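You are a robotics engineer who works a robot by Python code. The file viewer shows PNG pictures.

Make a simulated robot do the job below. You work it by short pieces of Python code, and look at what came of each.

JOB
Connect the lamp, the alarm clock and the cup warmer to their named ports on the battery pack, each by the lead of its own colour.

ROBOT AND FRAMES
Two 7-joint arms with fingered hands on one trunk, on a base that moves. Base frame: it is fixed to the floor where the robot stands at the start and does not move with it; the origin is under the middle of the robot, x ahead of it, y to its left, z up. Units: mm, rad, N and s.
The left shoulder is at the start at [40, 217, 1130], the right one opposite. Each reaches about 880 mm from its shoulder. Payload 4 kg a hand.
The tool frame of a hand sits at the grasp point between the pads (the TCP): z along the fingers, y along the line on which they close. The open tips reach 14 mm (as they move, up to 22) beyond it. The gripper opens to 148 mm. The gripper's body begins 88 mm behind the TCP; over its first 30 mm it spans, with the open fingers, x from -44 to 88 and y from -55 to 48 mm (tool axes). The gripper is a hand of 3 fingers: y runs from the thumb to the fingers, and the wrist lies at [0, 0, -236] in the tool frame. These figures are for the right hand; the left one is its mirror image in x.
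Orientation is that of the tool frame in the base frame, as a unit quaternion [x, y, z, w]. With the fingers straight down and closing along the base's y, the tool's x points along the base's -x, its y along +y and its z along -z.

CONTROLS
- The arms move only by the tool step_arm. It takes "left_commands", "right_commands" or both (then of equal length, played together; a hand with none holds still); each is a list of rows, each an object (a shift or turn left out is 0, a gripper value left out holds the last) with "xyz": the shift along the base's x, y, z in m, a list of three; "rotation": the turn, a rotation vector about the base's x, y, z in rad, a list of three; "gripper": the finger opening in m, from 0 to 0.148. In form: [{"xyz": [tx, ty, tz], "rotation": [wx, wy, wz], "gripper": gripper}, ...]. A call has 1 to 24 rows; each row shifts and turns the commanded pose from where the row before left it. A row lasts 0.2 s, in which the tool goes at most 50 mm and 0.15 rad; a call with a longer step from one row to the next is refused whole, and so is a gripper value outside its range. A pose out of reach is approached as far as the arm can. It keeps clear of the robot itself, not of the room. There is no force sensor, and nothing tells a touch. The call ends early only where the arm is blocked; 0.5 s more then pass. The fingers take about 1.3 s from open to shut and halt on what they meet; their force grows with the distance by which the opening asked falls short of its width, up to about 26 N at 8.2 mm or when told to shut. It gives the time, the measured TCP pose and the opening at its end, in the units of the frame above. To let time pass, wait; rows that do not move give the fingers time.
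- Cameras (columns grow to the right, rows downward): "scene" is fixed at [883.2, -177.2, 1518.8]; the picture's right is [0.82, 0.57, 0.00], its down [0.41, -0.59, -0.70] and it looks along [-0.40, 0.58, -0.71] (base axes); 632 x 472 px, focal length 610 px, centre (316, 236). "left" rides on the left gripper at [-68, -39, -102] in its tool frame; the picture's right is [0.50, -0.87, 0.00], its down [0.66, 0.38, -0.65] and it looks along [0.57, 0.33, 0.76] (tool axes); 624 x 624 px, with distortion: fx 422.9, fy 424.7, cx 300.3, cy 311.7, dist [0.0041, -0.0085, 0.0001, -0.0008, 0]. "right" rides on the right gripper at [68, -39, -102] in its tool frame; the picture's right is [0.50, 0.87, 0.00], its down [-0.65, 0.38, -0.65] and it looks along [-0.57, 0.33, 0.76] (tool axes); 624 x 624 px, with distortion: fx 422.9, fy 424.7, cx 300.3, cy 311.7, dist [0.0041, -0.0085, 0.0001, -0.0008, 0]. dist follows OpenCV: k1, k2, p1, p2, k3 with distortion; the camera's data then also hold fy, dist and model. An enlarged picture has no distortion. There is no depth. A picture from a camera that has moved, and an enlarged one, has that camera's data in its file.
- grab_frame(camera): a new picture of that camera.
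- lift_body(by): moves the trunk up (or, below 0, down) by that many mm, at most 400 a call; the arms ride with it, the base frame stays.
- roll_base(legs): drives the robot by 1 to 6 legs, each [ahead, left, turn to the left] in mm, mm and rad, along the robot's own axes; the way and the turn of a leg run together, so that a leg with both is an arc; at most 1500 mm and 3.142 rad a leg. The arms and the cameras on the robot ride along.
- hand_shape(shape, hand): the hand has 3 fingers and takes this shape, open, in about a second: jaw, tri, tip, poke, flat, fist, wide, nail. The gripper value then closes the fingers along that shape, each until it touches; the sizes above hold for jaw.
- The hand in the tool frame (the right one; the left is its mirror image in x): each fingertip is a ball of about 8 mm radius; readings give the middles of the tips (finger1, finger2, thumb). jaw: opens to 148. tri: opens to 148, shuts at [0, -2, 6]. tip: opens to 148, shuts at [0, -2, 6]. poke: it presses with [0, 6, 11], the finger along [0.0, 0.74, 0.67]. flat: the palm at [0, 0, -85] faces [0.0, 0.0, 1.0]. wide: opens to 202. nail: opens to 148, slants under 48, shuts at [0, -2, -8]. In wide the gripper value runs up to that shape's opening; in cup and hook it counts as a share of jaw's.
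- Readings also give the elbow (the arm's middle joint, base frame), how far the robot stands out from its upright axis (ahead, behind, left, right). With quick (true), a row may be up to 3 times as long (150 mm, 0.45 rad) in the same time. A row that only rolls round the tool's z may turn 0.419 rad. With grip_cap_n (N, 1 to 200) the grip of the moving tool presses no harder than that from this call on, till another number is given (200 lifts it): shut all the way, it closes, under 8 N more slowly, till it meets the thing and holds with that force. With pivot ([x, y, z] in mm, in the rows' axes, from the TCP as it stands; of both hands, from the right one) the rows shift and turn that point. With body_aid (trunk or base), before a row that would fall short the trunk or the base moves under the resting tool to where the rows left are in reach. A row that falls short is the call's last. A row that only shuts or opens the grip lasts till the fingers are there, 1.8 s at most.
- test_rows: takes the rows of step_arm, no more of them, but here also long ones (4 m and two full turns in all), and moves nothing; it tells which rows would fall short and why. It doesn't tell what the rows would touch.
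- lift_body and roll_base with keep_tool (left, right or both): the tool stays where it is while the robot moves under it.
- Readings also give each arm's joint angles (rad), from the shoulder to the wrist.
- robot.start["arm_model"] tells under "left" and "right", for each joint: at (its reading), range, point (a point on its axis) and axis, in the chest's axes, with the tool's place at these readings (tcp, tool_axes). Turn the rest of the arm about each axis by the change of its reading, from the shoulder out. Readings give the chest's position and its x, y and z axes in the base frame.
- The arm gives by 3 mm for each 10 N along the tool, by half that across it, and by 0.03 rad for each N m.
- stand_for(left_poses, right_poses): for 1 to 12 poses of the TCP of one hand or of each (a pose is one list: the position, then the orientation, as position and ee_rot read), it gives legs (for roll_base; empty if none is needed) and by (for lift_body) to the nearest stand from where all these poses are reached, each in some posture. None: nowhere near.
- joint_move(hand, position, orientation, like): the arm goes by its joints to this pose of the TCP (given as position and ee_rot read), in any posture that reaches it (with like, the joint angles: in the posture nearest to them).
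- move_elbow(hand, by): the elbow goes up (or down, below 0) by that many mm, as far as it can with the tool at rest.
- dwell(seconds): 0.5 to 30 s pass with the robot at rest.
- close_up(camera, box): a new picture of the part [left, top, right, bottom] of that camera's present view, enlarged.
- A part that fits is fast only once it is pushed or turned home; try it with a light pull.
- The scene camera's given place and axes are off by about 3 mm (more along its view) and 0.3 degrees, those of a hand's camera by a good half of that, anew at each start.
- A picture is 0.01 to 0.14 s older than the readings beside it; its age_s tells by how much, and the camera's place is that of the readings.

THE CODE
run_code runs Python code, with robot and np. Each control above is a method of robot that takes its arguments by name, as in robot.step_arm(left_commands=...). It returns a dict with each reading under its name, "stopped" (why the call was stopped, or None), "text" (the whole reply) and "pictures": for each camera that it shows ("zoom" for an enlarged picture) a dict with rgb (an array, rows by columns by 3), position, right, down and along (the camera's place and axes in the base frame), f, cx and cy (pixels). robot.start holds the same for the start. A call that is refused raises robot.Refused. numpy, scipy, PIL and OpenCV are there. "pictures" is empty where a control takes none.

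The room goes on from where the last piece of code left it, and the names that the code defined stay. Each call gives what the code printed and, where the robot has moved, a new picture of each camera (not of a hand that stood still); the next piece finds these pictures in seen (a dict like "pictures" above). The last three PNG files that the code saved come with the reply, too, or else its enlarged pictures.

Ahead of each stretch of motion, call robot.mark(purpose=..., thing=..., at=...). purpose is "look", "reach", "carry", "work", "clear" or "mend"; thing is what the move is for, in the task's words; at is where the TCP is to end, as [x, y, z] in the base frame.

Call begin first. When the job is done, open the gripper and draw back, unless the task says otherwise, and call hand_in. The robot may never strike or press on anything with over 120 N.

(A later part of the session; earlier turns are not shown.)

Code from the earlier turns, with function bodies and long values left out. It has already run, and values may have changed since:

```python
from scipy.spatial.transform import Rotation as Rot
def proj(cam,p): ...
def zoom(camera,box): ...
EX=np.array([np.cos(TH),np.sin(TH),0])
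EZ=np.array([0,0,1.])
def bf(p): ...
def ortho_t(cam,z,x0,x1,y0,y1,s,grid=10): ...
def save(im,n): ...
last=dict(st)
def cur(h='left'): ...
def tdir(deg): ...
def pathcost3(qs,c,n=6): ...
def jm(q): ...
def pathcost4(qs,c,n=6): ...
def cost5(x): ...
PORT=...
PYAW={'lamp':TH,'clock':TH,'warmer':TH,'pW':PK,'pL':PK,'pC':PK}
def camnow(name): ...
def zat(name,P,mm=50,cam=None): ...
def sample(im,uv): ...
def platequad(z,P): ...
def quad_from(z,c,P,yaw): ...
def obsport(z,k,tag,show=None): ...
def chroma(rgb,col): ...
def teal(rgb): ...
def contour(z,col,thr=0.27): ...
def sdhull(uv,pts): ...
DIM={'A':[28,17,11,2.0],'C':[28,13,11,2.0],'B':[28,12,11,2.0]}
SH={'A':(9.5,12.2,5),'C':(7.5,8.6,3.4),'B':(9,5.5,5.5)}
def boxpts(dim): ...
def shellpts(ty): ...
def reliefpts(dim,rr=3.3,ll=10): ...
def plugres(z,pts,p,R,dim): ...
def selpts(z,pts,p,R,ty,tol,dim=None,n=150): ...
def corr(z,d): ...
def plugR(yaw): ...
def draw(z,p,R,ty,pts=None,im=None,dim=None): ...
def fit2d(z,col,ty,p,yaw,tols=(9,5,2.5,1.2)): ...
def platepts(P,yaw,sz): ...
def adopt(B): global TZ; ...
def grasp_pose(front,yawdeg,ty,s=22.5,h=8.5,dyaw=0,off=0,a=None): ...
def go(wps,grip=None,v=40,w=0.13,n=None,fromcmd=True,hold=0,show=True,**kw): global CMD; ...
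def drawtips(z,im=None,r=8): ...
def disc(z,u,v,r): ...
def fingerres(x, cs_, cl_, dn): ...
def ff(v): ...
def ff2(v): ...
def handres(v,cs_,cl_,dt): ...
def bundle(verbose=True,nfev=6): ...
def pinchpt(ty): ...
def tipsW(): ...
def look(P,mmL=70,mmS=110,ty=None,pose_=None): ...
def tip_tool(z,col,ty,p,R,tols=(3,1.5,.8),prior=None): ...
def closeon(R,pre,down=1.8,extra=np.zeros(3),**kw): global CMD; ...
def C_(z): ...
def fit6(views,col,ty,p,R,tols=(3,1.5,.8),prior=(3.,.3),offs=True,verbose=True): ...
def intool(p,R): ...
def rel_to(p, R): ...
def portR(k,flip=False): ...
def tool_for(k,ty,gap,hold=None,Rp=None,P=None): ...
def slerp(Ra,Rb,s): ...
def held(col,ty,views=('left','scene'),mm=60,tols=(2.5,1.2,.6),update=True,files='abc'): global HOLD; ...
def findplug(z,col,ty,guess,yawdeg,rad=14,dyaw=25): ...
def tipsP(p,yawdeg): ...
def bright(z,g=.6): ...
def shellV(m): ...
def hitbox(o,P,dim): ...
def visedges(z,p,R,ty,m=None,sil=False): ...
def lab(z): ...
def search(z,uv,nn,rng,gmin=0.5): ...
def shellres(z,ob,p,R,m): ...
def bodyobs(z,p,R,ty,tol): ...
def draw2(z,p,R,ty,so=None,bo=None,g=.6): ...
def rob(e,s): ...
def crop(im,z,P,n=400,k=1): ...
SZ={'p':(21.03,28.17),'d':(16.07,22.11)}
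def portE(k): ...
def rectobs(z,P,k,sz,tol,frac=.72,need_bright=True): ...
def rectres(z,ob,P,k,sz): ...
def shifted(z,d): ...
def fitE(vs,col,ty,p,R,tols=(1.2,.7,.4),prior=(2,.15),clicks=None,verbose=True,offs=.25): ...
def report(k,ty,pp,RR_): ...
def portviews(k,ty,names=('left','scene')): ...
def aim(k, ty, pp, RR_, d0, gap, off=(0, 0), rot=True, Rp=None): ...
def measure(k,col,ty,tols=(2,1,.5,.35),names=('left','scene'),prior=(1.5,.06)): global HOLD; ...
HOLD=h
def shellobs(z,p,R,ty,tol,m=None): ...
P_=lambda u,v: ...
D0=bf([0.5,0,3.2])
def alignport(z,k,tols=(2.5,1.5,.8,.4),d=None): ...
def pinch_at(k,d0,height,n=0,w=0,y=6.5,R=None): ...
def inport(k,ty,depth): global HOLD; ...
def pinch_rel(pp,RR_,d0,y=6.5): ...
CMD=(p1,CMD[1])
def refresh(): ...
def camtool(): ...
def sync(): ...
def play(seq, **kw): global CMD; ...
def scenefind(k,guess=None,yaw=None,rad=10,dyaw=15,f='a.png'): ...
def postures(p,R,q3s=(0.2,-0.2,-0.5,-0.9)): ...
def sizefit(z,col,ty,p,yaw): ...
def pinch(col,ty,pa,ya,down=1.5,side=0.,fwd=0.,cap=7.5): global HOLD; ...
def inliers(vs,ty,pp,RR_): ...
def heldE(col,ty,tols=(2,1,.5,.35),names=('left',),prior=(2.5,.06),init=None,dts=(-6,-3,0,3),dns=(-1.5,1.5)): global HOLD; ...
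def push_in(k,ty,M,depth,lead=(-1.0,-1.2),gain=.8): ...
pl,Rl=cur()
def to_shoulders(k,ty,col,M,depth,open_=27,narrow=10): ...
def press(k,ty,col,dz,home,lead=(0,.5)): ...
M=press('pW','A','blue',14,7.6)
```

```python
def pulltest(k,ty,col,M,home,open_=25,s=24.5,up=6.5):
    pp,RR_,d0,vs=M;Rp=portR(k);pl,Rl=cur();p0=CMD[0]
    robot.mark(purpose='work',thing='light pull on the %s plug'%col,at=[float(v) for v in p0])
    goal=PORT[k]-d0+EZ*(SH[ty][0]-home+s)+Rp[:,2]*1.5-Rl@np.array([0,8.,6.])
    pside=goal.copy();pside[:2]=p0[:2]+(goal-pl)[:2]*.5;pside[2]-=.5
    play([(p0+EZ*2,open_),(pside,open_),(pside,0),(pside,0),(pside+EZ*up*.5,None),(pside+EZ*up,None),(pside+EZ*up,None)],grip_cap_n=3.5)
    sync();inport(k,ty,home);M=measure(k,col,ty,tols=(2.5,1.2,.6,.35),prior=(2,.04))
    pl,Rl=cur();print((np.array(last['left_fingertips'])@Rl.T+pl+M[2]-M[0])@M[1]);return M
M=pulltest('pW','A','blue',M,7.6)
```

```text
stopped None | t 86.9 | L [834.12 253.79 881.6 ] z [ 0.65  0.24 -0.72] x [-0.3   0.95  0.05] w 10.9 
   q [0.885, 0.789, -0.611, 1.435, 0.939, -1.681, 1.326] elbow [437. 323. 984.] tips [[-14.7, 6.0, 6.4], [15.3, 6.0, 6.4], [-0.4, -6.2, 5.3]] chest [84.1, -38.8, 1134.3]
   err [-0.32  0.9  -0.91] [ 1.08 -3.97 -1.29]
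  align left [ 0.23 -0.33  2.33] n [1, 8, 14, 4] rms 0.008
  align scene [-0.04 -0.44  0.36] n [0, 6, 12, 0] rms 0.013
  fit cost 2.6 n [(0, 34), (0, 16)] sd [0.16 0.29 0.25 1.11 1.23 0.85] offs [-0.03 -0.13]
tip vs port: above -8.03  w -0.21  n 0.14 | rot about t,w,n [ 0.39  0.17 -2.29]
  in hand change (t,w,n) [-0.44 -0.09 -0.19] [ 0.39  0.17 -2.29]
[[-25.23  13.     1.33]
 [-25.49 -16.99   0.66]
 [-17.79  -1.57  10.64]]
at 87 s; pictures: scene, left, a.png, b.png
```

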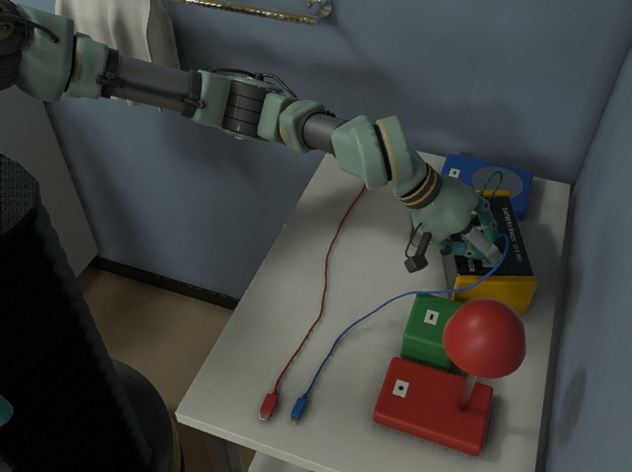

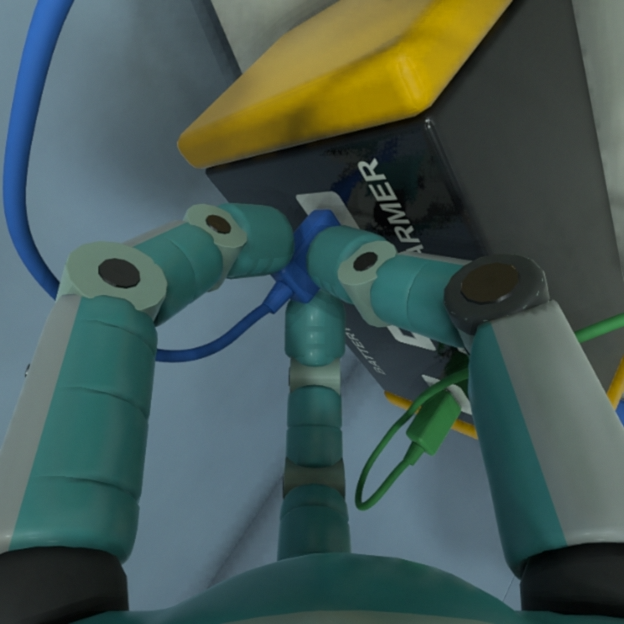

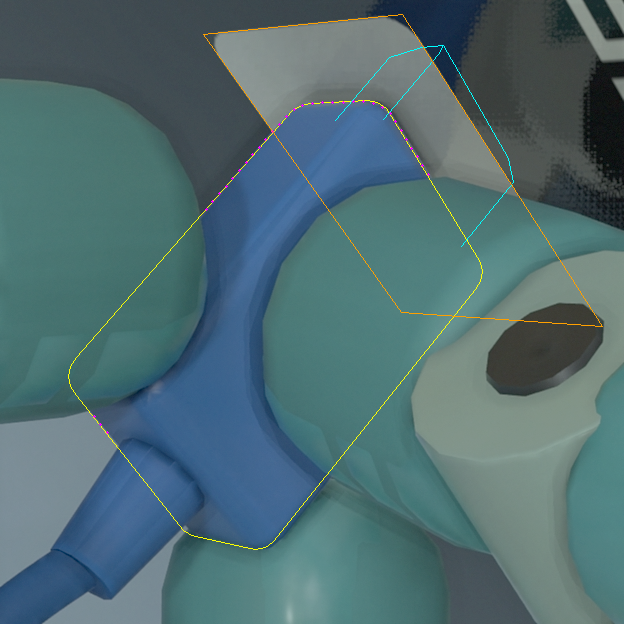

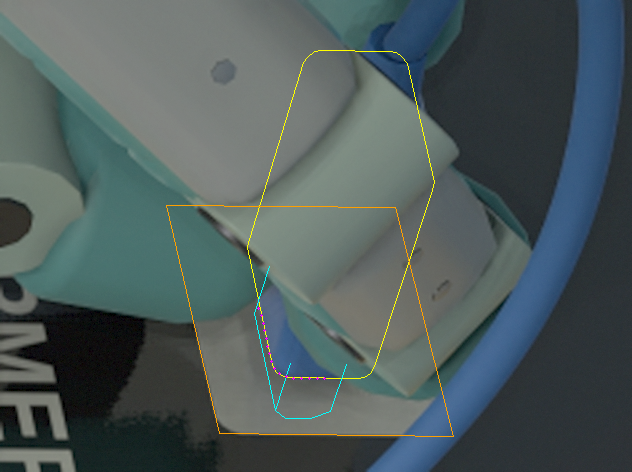

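```python
ZCLIP=None
pb,yb=scenefind('blueC',f='b.png');pa,ya=scenefind('redA')
S=zoom('scene',[240,250,480,430]);save(ortho_t(C_(dict(S,name='scene')),784,560,800,-70,200,3,20),'c.png')
pG,RG=grasp_pose(pa,ya,'A',s=21,h=7);postures(pG,RG);postures(pG+EZ*40-RG[:,2]*30,RG)
```

```text
scene blueC [652.98 -40.21 785.1 ] yaw -92.0 n 294 rms 0.15
scene redA [615.23 -48.25 785.  ] yaw -88.4 n 272 rms 0.22
   [ 0.49  0.14  0.2   1.66  1.9  -2.51  3.05] [363. 146. 831.]
   [ 0.49  0.47 -0.2   1.66  1.85 -1.9   2.87] [374. 249. 859.]
   [ 0.57  0.66 -0.5   1.66  1.88 -1.55  2.78] [391. 302. 901.]
   [ 0.77  0.83 -0.9   1.66  1.94 -1.19  2.67] [413. 338. 960.]
   [ 0.56  0.21  0.2   1.74  2.25 -2.78 -2.86] [389. 167. 851.]
   [ 0.56  0.56 -0.2   1.74  2.01 -1.98  3.03] [393. 276. 888.]
   [ 0.66  0.76 -0.5   1.74  2.   -1.61  2.89] [403. 328. 935.]
   [ 0.86  0.93 -0.9   1.74  2.05 -1.26  2.75] [417. 362. 996.]
at 87 s; pictures: b.png, a.png, c.png
```

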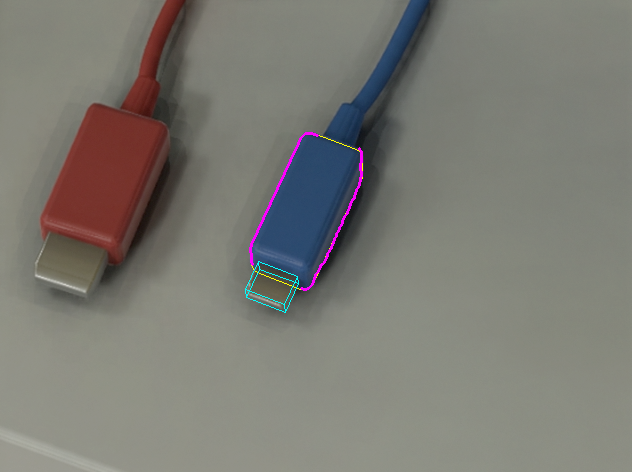

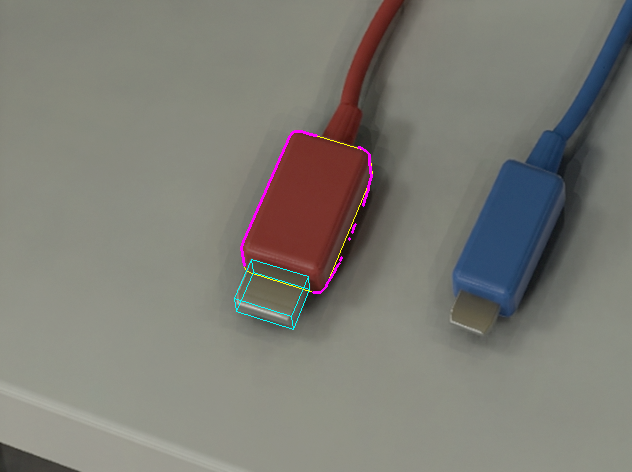

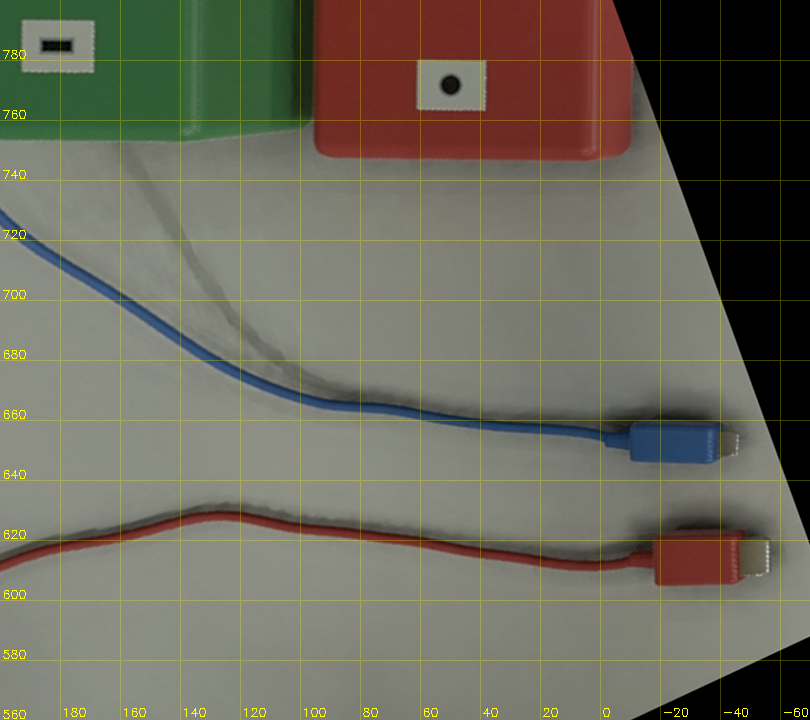

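```python
def leave(thing,open_=26):
    p0,R0_=CMD
    robot.mark(purpose='clear',thing=thing,at=[float(v) for v in p0-R0_[:,2]*30+EZ*15])
    play([(p0,open_),(p0+EZ*4-R0_[:,2]*4,open_)],grip_cap_n=7.5);return p0,R0_
p0,R0_=leave('USB-A plug of the blue lead')
robot.mark(purpose='reach',thing='USB-A plug of the red lead',at=[float(v) for v in pG])
hover=pG+EZ*15-tdir(ya)*22
wps=[(p0-R0_[:,2]*50+EZ*15,R0_),(bf([690,150,925]),slerp(R0_,RG,.4)),(hover+EZ*35-RG[:,2]*25+EX*8,slerp(R0_,RG,.88)),(hover,RG)]
r=go(wps,grip=lambda i,n:26 if i<2 else 31,v=35,w=.13)
a,b=look(pa-tdir(ya)*14,70,90)
pa,ya,im=findplug(a,'red','A',pa,ya,6,5);save(drawtips(C_(a),im),'a.png');save(drawtips(C_(b)),'b.png');print(tipsP(pa,ya));_=sizefit(a,'red','A',pa,ya)
```

```text
stopped None | t 88.7 | L [831.46 251.89 888.1 ] z [ 0.65  0.23 -0.72] x [-0.29  0.95  0.04] w 27.0 
   q [0.888, 0.794, -0.604, 1.461, 0.956, -1.714, 1.342] elbow [441. 324. 985.] tips [[-18.2, 10.3, 5.9], [18.2, 10.4, 5.6], [-0.6, -21.1, 5.8]] chest [83.6, -39.1, 1134.3]
   err [-0.4  -0.05 -1.32] [ 0.82 -5.22 -4.49]
stopped None | t 92.7 | L [612.54  -6.97 814.1 ] z [ 0.02 -0.71 -0.7 ] x [-1.   -0.03  0.  ] w 31.4 
   q [0.548, 0.684, -0.4, 1.712, 1.932, -1.656, 2.834] elbow [383. 307. 899.] tips [[-19.5, 11.6, 6.1], [19.9, 11.5, 6.1], [0.0, -23.4, 6.0]] chest [83.3, -40.0, 1131.4]
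   rows 18 err [-1.59  0.55  0.88] [ 6.76  1.7  -1.41]
left redA [617.26 -49.32 785.  ] yaw -89.0 n 202 rms 0.19
[[-46.34  15.48  16.51]
 [-45.95 -23.91  16.64]
 [-21.77  -3.78  41.62]]
  fit cost 15.8 n [(46, 104)] sd [0.07 0.19 0.22 0.48 0.3  0.2 ] offs []
  size fit [616.78 -49.54 784.07] t [ 0.01 -1.   -0.03]
at 93 s; pictures: scene, left, a.png, b.png
```

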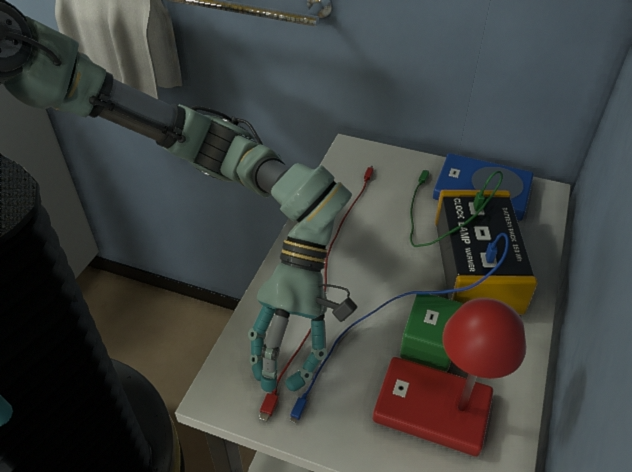

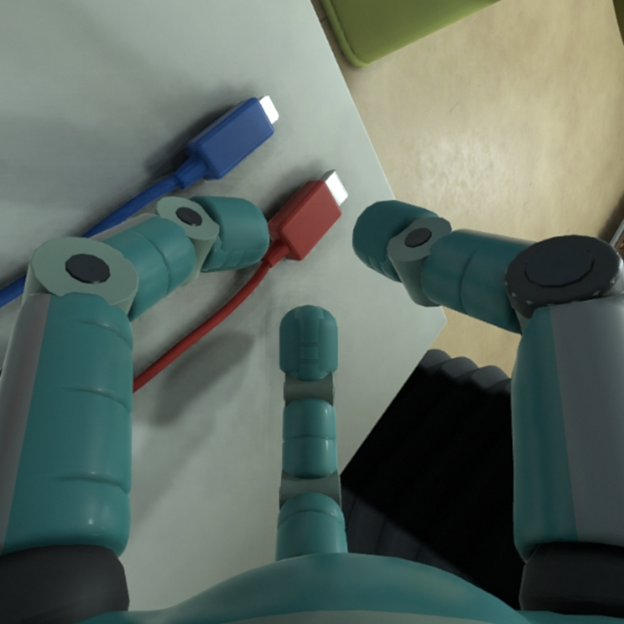

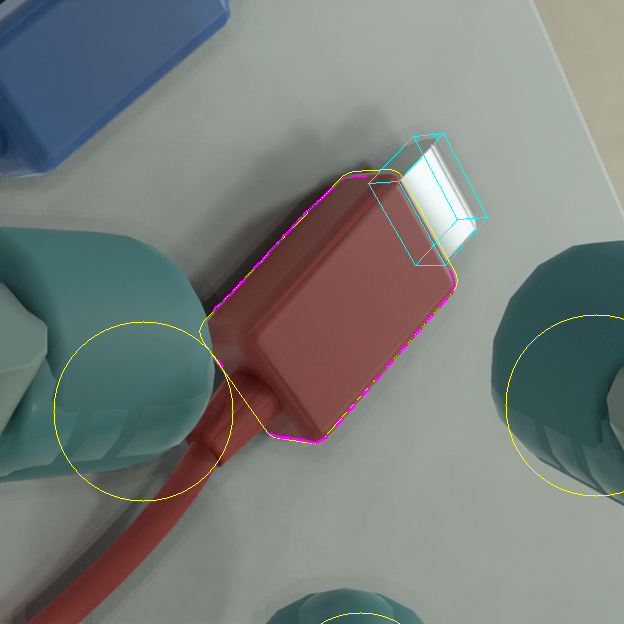

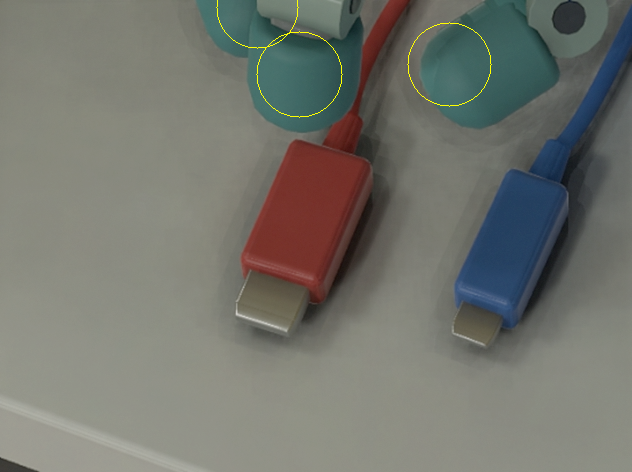

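```python
pa=_[0].copy()
pG,RG=grasp_pose(pa,ya,'A',s=21.5,h=6.3)
pt,Rt=rel_to(pG,RG)
r=go([(pt+EZ*7.5-tdir(ya)*19,Rt),(pt+EZ*6-tdir(ya)*3,Rt),(pt,Rt)],v=8,n=5);print(tipsW())
a,b=look(pa-tdir(ya)*12,70,100)
pa,ya,im=findplug(a,'red','A',pa,ya,4,5);save(drawtips(C_(a),im),'a.png');save(drawtips(C_(b)),'b.png');print(tipsP(pa,ya))
```

```text
stopped None | t 94.3 | L [616.49 -30.09 798.8 ] z [ 0.01 -0.72 -0.69] x [-1.   -0.02 -0.  ] w 31.4 
   q [0.56, 0.623, -0.428, 1.662, 1.88, -1.632, 2.798] elbow [390. 291. 885.] tips [[-18.3, 9.7, 5.3], [20.5, 10.0, 5.5], [0.0, -23.4, 6.0]] chest [82.8, -40.3, 1132.5]
   rows 5 err [-1.53  0.75  2.15] [ 2.18 -1.14 -1.79]
[[634.77 -26.89 788.18]
 [595.98 -27.51 787.72]
 [616.82 -50.6  811.56]]
left redA [616.26 -49.6  785.  ] yaw -90.1 n 180 rms 0.19
[[-22.73  18.47   3.17]
 [-22.06 -20.32   2.71]
 [  1.     0.56  26.56]]
at 94 s; pictures: scene, left, a.png, b.png
```

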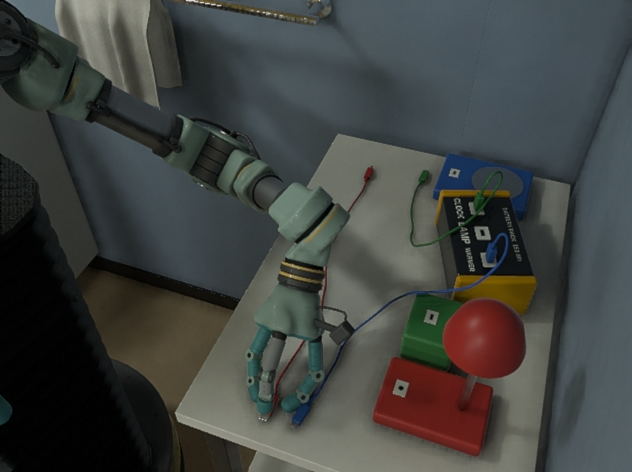

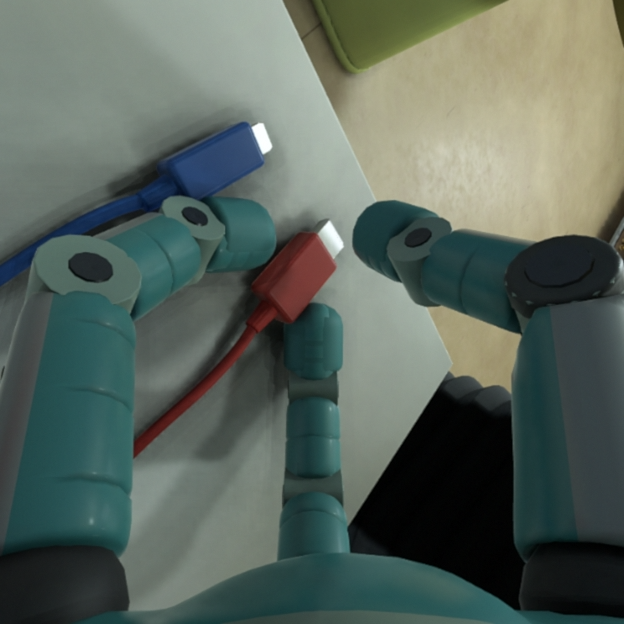

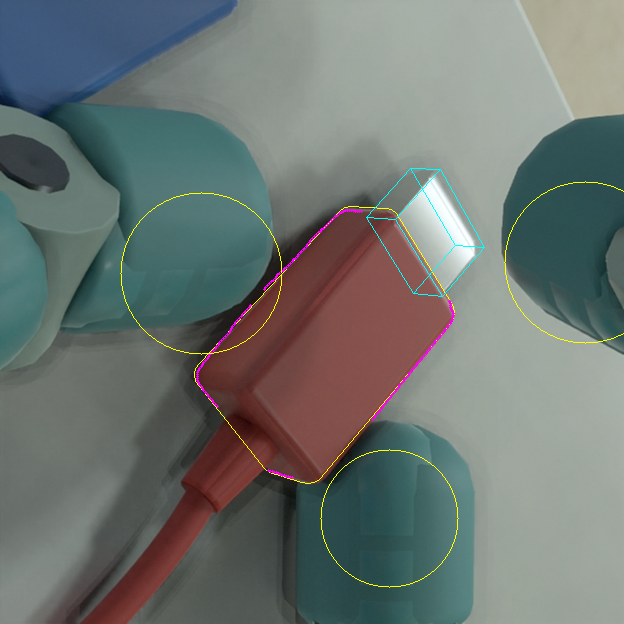

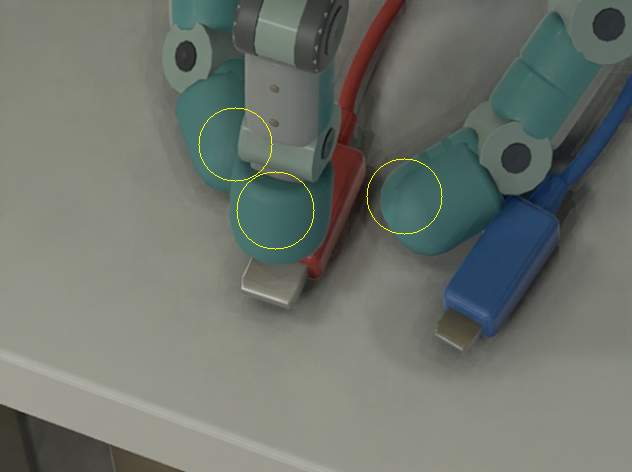

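```python
pinch('red','A',pa,ya,0.0,.5,.5)
pI,RI=tool_for('pL','A',20)
robot.mark(purpose='carry',thing='USB-A plug of the red lead to the LAMP port',at=[float(v) for v in pI])
r=go([(CMD[0]+EZ*20-tdir(ya)*6,CMD[1])],n=3)
_=heldE('red','A',init=(np.array([-1.2,-5.2,24.6]),HOLD[1]))
Z=zoom('scene',[400,160,540,300]);save(bright(Z),'b.png')
```

```text
stopped None | t 96.9 | L [617.86 -32.4  796.5 ] z [ 0.01 -0.72 -0.69] x [-1.   -0.01 -0.  ] w 10.2 
   q [0.559, 0.618, -0.428, 1.656, 1.876, -1.63, 2.794] elbow [390. 289. 890.] tips [[-13.6, 6.2, 4.1], [13.9, 5.6, 5.3], [-0.3, -2.7, 2.3]] chest [83.2, -40.0, 1132.3]
   err [-0.67 -1.06 -0.15] [ 2.3 -0.1 -4.4]
[[631.45 -30.88 789.21]
 [603.97 -32.56 788.77]
 [618.21 -35.93 796.86]]
stopped None | t 98.1 | L [620.45 -25.95 817.2 ] z [ 0.01 -0.72 -0.69] x [-1.   -0.01 -0.  ] w 10.1 
   q [0.583, 0.648, -0.421, 1.689, 1.92, -1.665, 2.845] elbow [394. 300. 897.] tips [[-13.6, 6.2, 4.1], [14.0, 6.3, 4.7], [-0.3, -2.7, 2.3]] chest [83.0, -40.4, 1131.3]
   rows 3 err [ 1.92 -0.6   0.55] [ 3.09 -0.19 -4.64]
  inliers 51.7 in tool [-0.78 -3.16 23.65] change (t,w,n) [-2.09 -0.45 -0.81] [-0.32  2.54  1.08]
  tips in plug [[-20.8, 12.8, 5.9], [-20.5, -14.8, 5.3], [-16.4, -0.5, 13.7]]
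at 98 s; pictures: scene, left, a.png, b.png
```

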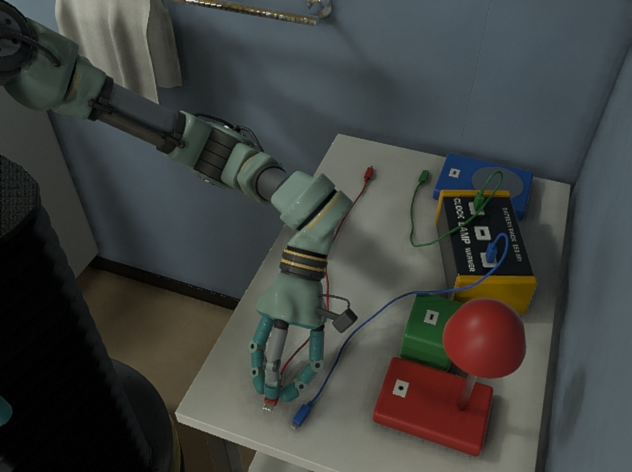

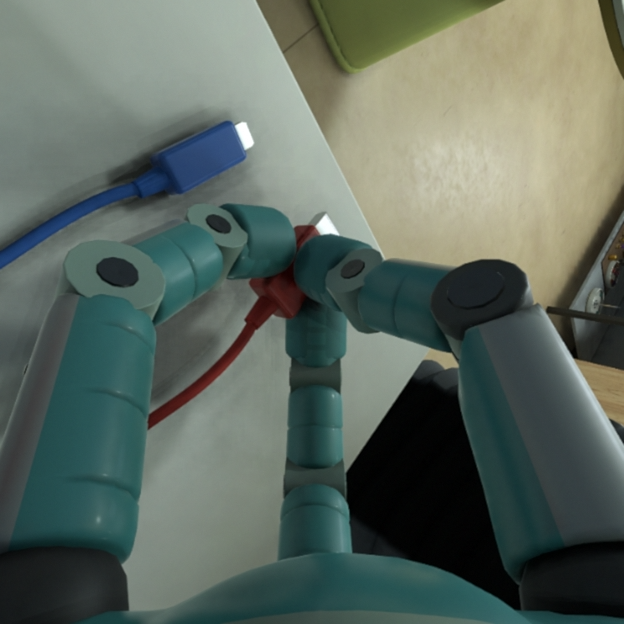

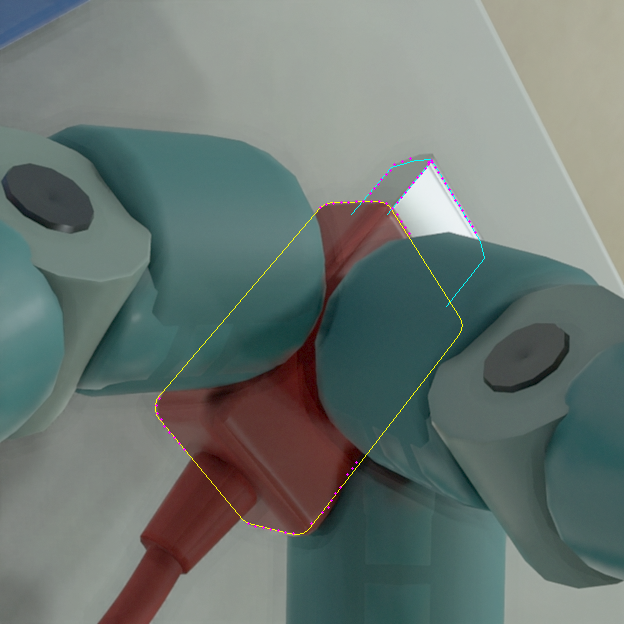

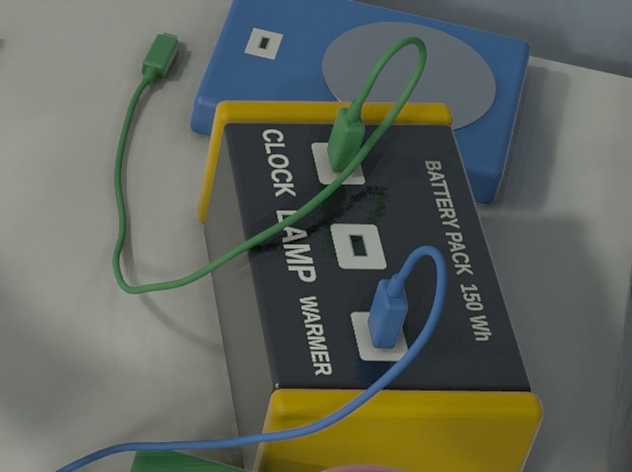

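```python
pI,RI=tool_for('pL','A',15,P=PORT['pL']-D0)
ps0,Rs0=CMD
wps=[(bf([618,50,890]),slerp(Rs0,RI,.18)),(bf([645,200,945]),slerp(Rs0,RI,.6)),(bf([765,290,935]),slerp(Rs0,RI,.95)),(pI,RI)]
r=go(wps,v=32,w=0.115)
sync();ZCLIP=None
M=measure('pL','red','A',tols=(2.5,1.2,.6,.35),prior=(2,.06))
```

```text
stopped None | t 102.8 | L [811.56 304.11 893.  ] z [ 0.63  0.21 -0.75] x [-0.32  0.95  0.  ] w 11.0 
   q [0.773, 0.826, -0.353, 1.492, 1.012, -1.768, 1.23] elbow [416. 346. 967.] tips [[-13.6, 5.8, 4.2], [14.0, 6.3, 4.7], [0.5, -3.9, 3.2]] chest [83.4, -38.8, 1130.9]
   rows 20 err [-1.37  0.08 -2.31] [ 3.79 -3.7  -0.54]
  align left [ 0.54 -1.32  1.67] n [14, 14, 14, 14] rms 0.015
  align scene [ 0.01 -0.67  0.59] n [5, 14, 14, 13] rms 0.011
  fit cost 22.7 n [(38, 29), (20, 0)] sd [0.12 0.22 0.14 0.78 0.54 0.38] offs [-0.04 -0.16]
tip vs port: above 11.26  w 0.14  n 3.13 | rot about t,w,n [-5.53 -3.25  2.4 ]
  in hand change (t,w,n) [0.05 0.84 1.73] [-5.39 -3.68  2.7 ]
at 103 s; pictures: scene, left, a.png, b.png
```

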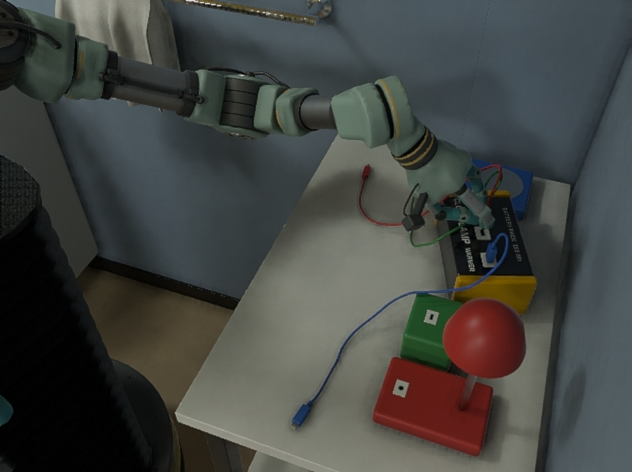

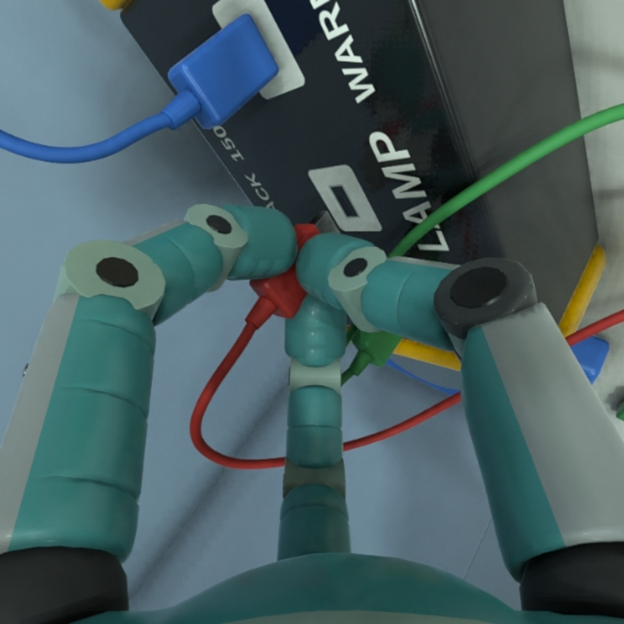

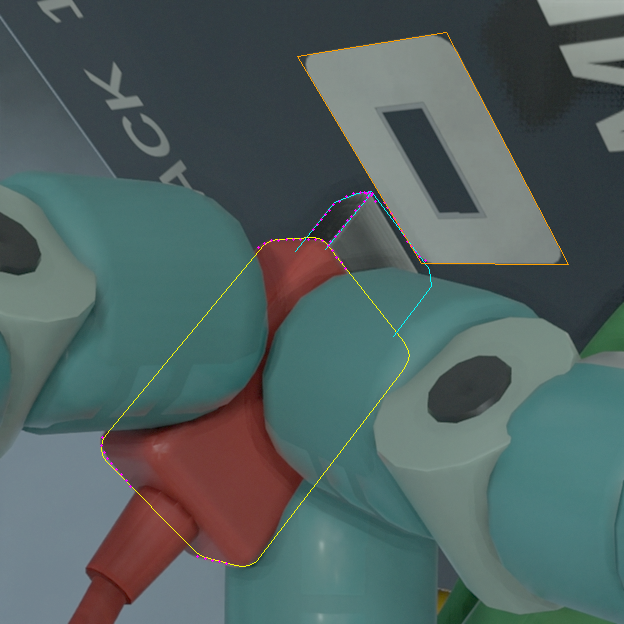

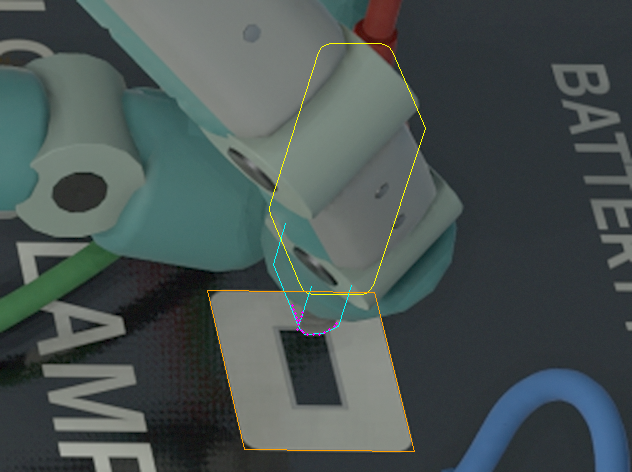

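```python
AVOID=None
_so2=shellobs
def shellobs(z,p,R,ty,tol,m=None):
    ob=_so2(z,p,R,ty,tol,m)
    if AVOID is None or not ob: return ob
    k=AVOID;q=np.array([o[2] for o in ob]);s=z['f']/((p-z['position'])@z['along']);ok=np.ones(len(q),bool)
    for sz in ([SZ['p'],(7,14.6),(5.5,13.2)] if k[0]=='p' else [SZ['d']]+HOLES.get(k,[])):
        ok&=abs(sdhull(proj(z,platepts(PORT[k],PYAW[k],sz)),q))/s>.22
    return [o for o,g in zip(ob,ok) if g]
HOLES={}
AVOID='pL';HOLD=(np.array([-0.9,-3.6,23.9]),HOLD[1]@Rot.from_rotvec(np.radians([5,2,-1.5])).as_matrix())
M=measure('pL','red','A',tols=(1.5,.8,.5,.3),prior=(2,.06))
z=zat('left',M[0]-M[2]+M[1][:,0]*4,26);save(bright(z),'c.png')
```

```text
align left [ 0.57 -1.3   1.64] n [14, 14, 14, 14] rms 0.014
  align scene [ 0.04 -0.82  0.58] n [5, 14, 14, 13] rms 0.013
  fit cost 14.1 n [(38, 28), (10, 0)] sd [0.13 0.23 0.14 0.87 0.47 0.39] offs [-0.26 -0.2 ]
tip vs port: above 11.48  w -0.05  n 2.33 | rot about t,w,n [-2.45 -0.42  1.1 ]
  in hand change (t,w,n) [-0.65  0.76  1.22] [-1.92  0.81  0.18]
at 103 s; pictures: a.png, b.png, c.png
```

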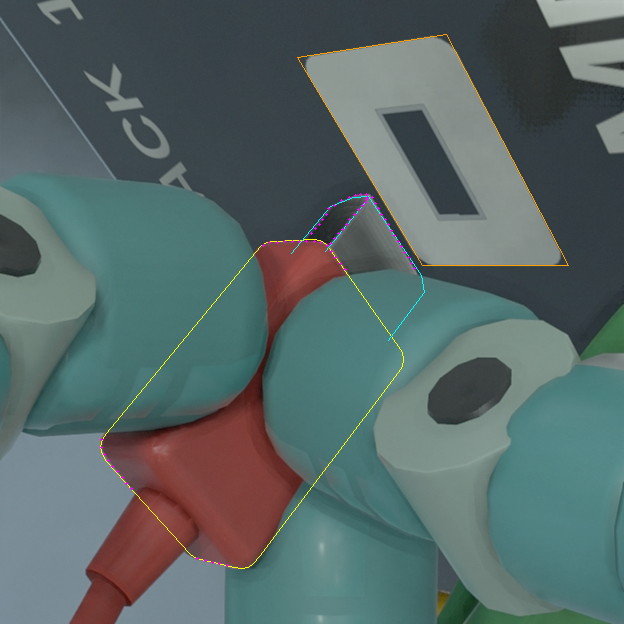

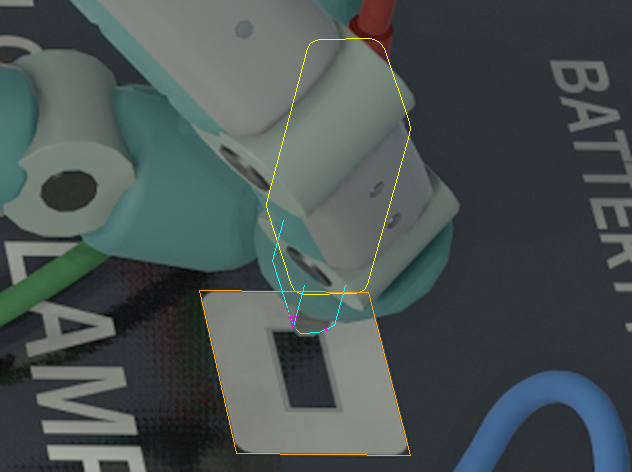

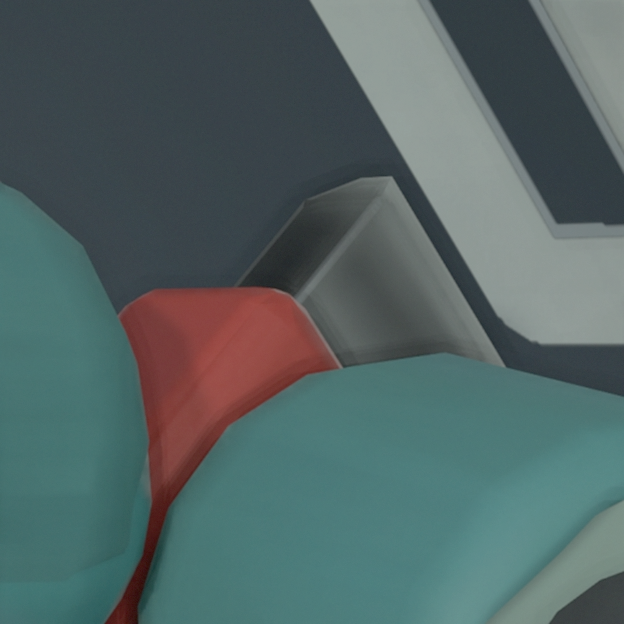

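```python
Rp=portR('pL')
robot.mark(purpose='work',thing='USB-A plug of the red lead into the LAMP port',at=[float(v) for v in aim('pL','A',*M[:3],-7.7)[0]])
r=go([aim('pL','A',*M[:3],1.5,Rp=slerp(M[1],Rp,.7))],n=2)
sync();M=measure('pL','red','A',tols=(1.5,.8,.5,.3))
```

```text
stopped None | t 103.8 | L [813.84 303.73 883.9 ] z [ 0.63  0.2  -0.75] x [-0.29  0.96  0.01] w 10.6 
   q [0.759, 0.829, -0.36, 1.477, 1.002, -1.716, 1.182] elbow [414. 346. 968.] tips [[-13.6, 5.8, 4.2], [14.0, 6.3, 4.7], [0.5, -3.9, 3.2]] chest [83.5, -38.7, 1130.9]
   rows 2 err [-1.23 -0.96 -1.38] [-2.86  0.63 -0.79]
  align left [ 1.23 -0.18  3.79] n [0, 14, 14, 8] rms 0.008
  align scene [-0.01 -0.54  0.52] n [0, 11, 14, 6] rms 0.017
  fit cost 11.5 n [(23, 30), (15, 6)] sd [0.13 0.2  0.12 0.86 0.21 0.36] offs [0.08 0.12]
tip vs port: above 2.93  w 1.19  n 0.47 | rot about t,w,n [-2.08  0.37  0.56]
  in hand change (t,w,n) [-0.06  0.02  0.11] [-1.47  1.05 -0.15]
at 104 s; pictures: scene, left, a.png, b.png
```

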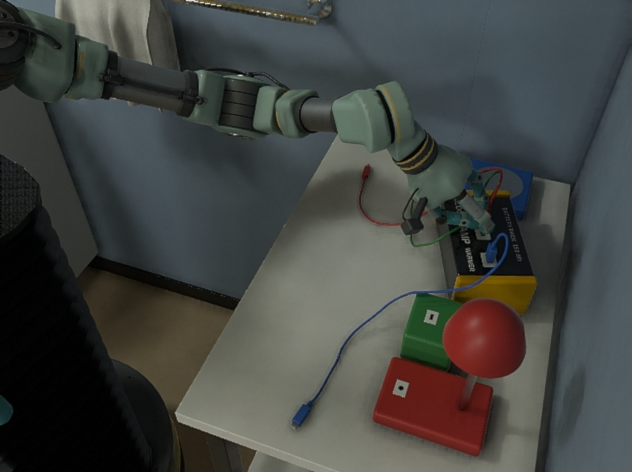

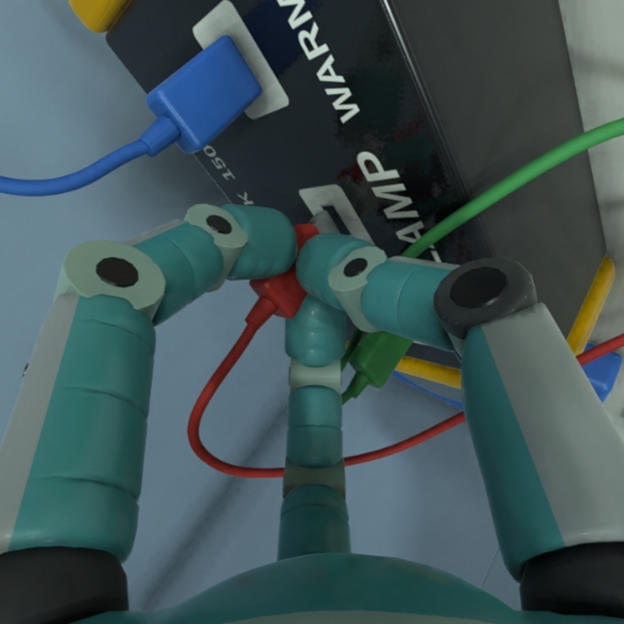

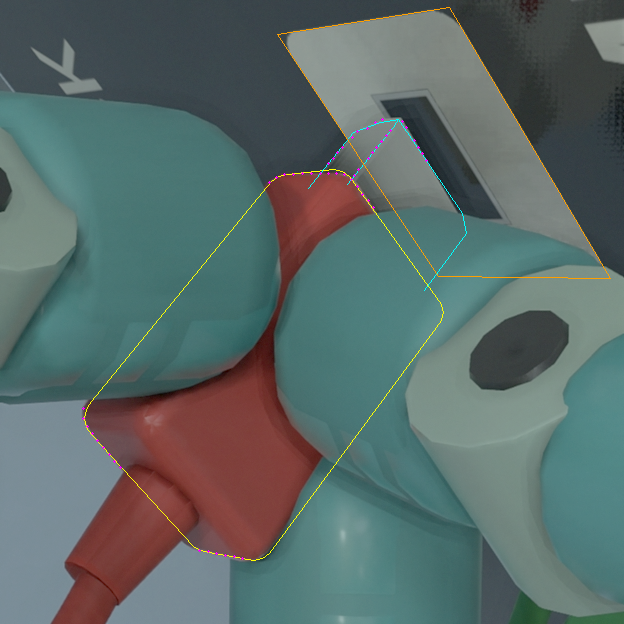

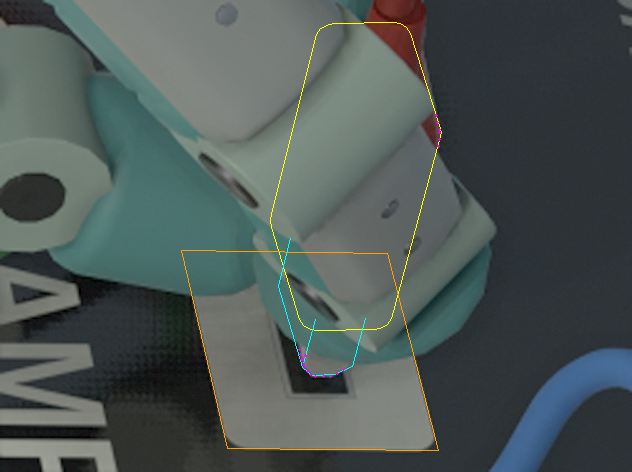

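```python
r=push_in('pL','A',M,9.5)
ZCLIP=PORT['pL'][2]+.6
sync();inport('pL','A',4.2);M=measure('pL','red','A',tols=(2.5,1.2,.6,.35),prior=(2,.04))
pl,Rl=cur();print((np.array(last['left_fingertips'])@Rl.T+pl+M[2]-M[0])@M[1])
```

```text
tip vs port: above 2.93  w 1.19  n 0.47 | rot about t,w,n [-2.08  0.37  0.56]
stopped None | t 105.4 | L [815.09 306.19 875.6 ] z [ 0.64  0.2  -0.74] x [-0.29  0.96  0.01] w 11.3 
   q [0.745, 0.827, -0.361, 1.463, 0.977, -1.676, 1.166] elbow [412. 346. 964.] tips [[-13.4, 7.2, 4.1], [14.0, 6.3, 4.7], [0.5, -3.9, 3.2]] chest [82.6, -39.5, 1131.8]
   err [-0.84 -0.86  2.75] [-0.51 -8.78  1.63]
  align left [ 1.   -1.53  2.97] n [1, 8, 14, 5] rms 0.009
  align scene [-0.04 -0.49  0.39] n [0, 7, 14, 3] rms 0.023
  fit cost 5.6 n [(5, 29), (1, 13)] sd [0.17 0.24 0.11 0.88 0.58 0.5 ] offs [-0.06 -0.03]
tip vs port: above -3.63  w -0.87  n -1.33 | rot about t,w,n [ 1.03 -0.22 -1.16]
  in hand change (t,w,n) [-0.8  -2.3  -1.39] [ 1.03 -0.22 -1.16]
[[-19.62  11.99   4.23]
 [-18.4  -15.4    4.02]
 [-12.76  -2.01  12.82]]
at 105 s; pictures: scene, left, a.png, b.png
```

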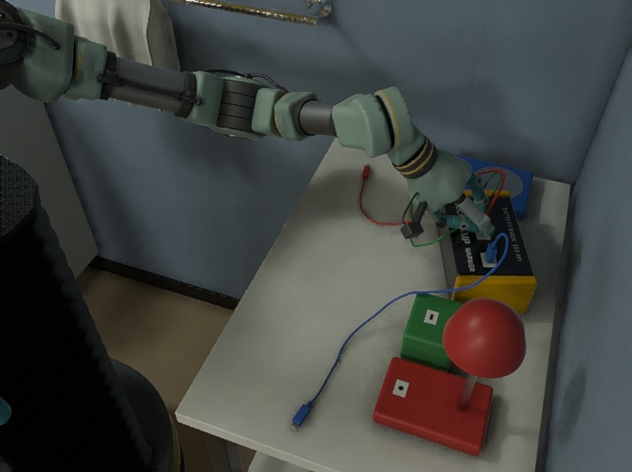

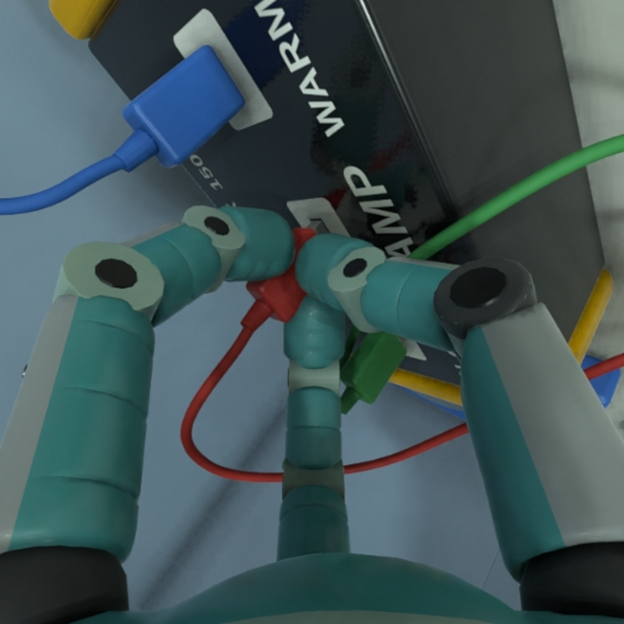

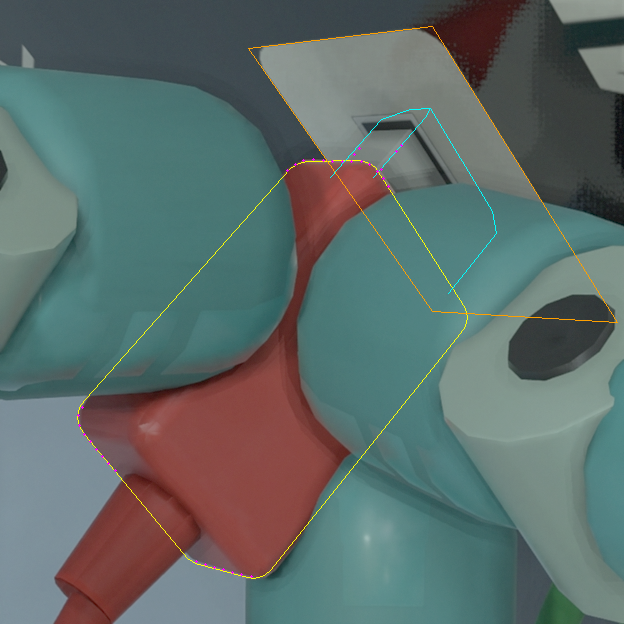

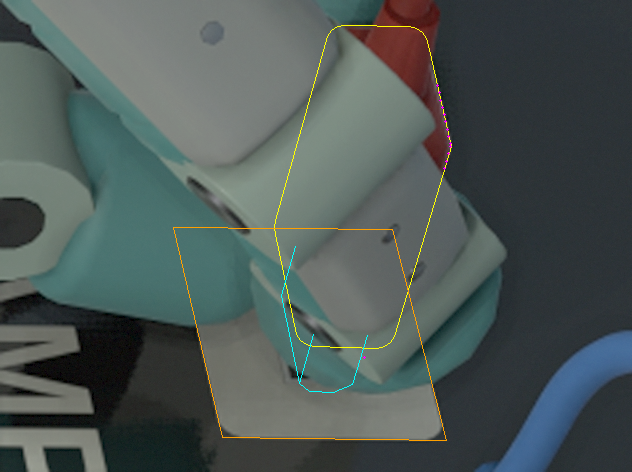

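```python
p1=CMD[0]-EZ*2.5+Rp[:,1]*.7+Rp[:,2]*1.0
r=play([(p1,None),(p1,None)])
sync();inport('pL','A',4.4);M=measure('pL','red','A',tols=(2,1.2,.6,.35),prior=(2,.04))
```

```text
stopped None | t 106.0 | L [812.63 304.66 875.8 ] z [ 0.64  0.2  -0.74] x [-0.29  0.96  0.01] w 11.3 
   q [0.74, 0.827, -0.36, 1.468, 0.976, -1.674, 1.171] elbow [409. 348. 962.] tips [[-13.4, 7.2, 4.1], [13.0, 7.4, 3.4], [0.5, -3.9, 3.2]] chest [82.4, -39.5, 1131.7]
   err [-2.58 -1.41  5.45] [ -1.81 -10.12   1.  ]
  align left [-0.06 -0.72  2.87] n [1, 7, 14, 6] rms 0.009
  align scene [-0.03 -0.58  0.49] n [0, 6, 14, 3] rms 0.028
  fit cost 4.8 n [(4, 29), (0, 13)] sd [0.18 0.25 0.11 0.9  0.65 0.44] offs [-0.13 -0.03]
tip vs port: above -3.99  w -0.49  n -1.12 | rot about t,w,n [ 0.79  2.13 -1.  ]
  in hand change (t,w,n) [-0.74 -0.83 -1.56] [ 0.79  2.13 -1.  ]
at 106 s; pictures: scene, a.png, b.png
```

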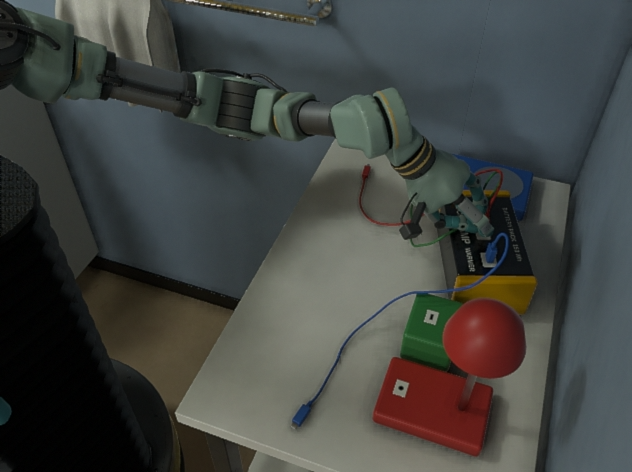

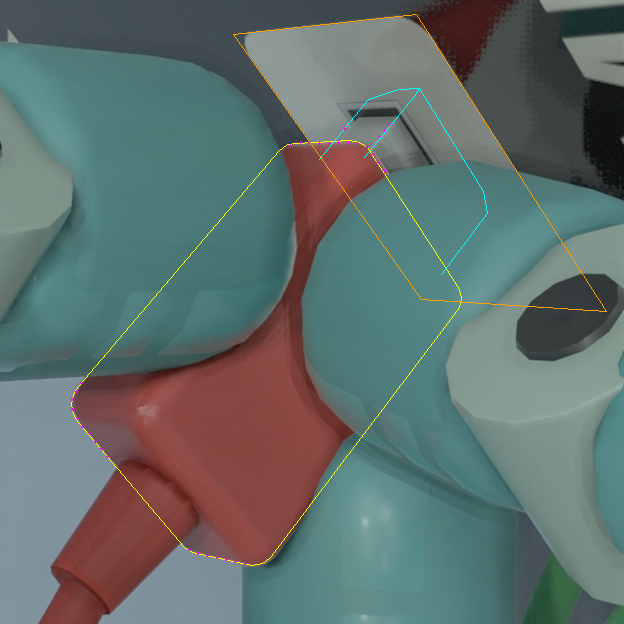

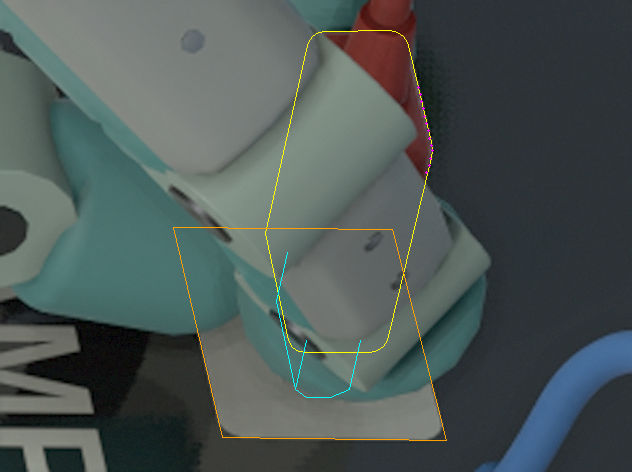

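```python
def to_shoulders(k,ty,col,M,depth,open_=27,narrow=10,unload=0,errxy=None,above=12.5):
    pp,RR_,d0,vs=M;Rp=portR(k);pl,Rl=cur()
    rear=PORT[k]+EZ*(SH[ty][0]-depth+DIM[ty][0])
    goal=rear-d0+EZ*above-Rp[:,2]*0.3-Rl@np.array([0,(narrow/2+8)/2,6.])
    err=(pl-CMD[0]) if errxy is None else errxy;err=err*[1,1,0];p0=CMD[0]+EZ*unload;p3=goal-err
    r=play(([(p0,None)] if unload else [])+[(p0,open_),(p0+EZ*6,open_),(p0+(p3-p0)*[.3,.3,.65],open_),(p3,open_),(p3,narrow),(p3,narrow)],grip_cap_n=8)
    sync();inport(k,ty,depth);M=measure(k,col,ty,tols=(2,1,.5,.35),prior=(1.5,.05))
    pl,Rl=cur();print((np.array(last['left_fingertips'])@Rl.T+pl+M[2]-M[0])@M[1]);return M
M=to_shoulders('pL','A','red',M,4.0,unload=3,errxy=bf([-1.2,-.7,0]))
```

```text
stopped None | t 109.8 | L [818.05 306.46 894.9 ] z [ 0.63  0.2  -0.75] x [-0.29  0.96  0.01] w 9.8 
   q [0.794, 0.824, -0.358, 1.457, 1.016, -1.737, 1.169] elbow [419. 341. 970.] tips [[-9.1, 5.0, 5.4], [10.0, 4.5, 4.9], [0.6, -9.6, 4.6]] chest [83.6, -38.7, 1131.9]
   err [-1.2  -0.   -2.54] [-1.86  0.67 -3.34]
  align left [ 0.22 -1.91  3.25] n [8, 14, 14, 5] rms 0.013
  align scene [-0.03 -0.91  0.83] n [5, 14, 14, 11] rms 0.03
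  fit cost 10.3 n [(6, 56), (4, 46)] sd [0.15 0.31 0.26 0.43 0.48 0.4 ] offs [ 0.05 -0.08]
tip vs port: above -3.57  w -0.03  n 0.51 | rot about t,w,n [-0.48 -2.05 -1.05]
  in hand change (t,w,n) [-0.37 -1.59 -0.68] [-0.48 -2.05 -1.05]
[[-36.74   7.64   1.35]
 [-36.72 -11.47   1.26]
 [-27.24  -2.5   12.07]]
at 110 s; pictures: scene, left, a.png, b.png
```

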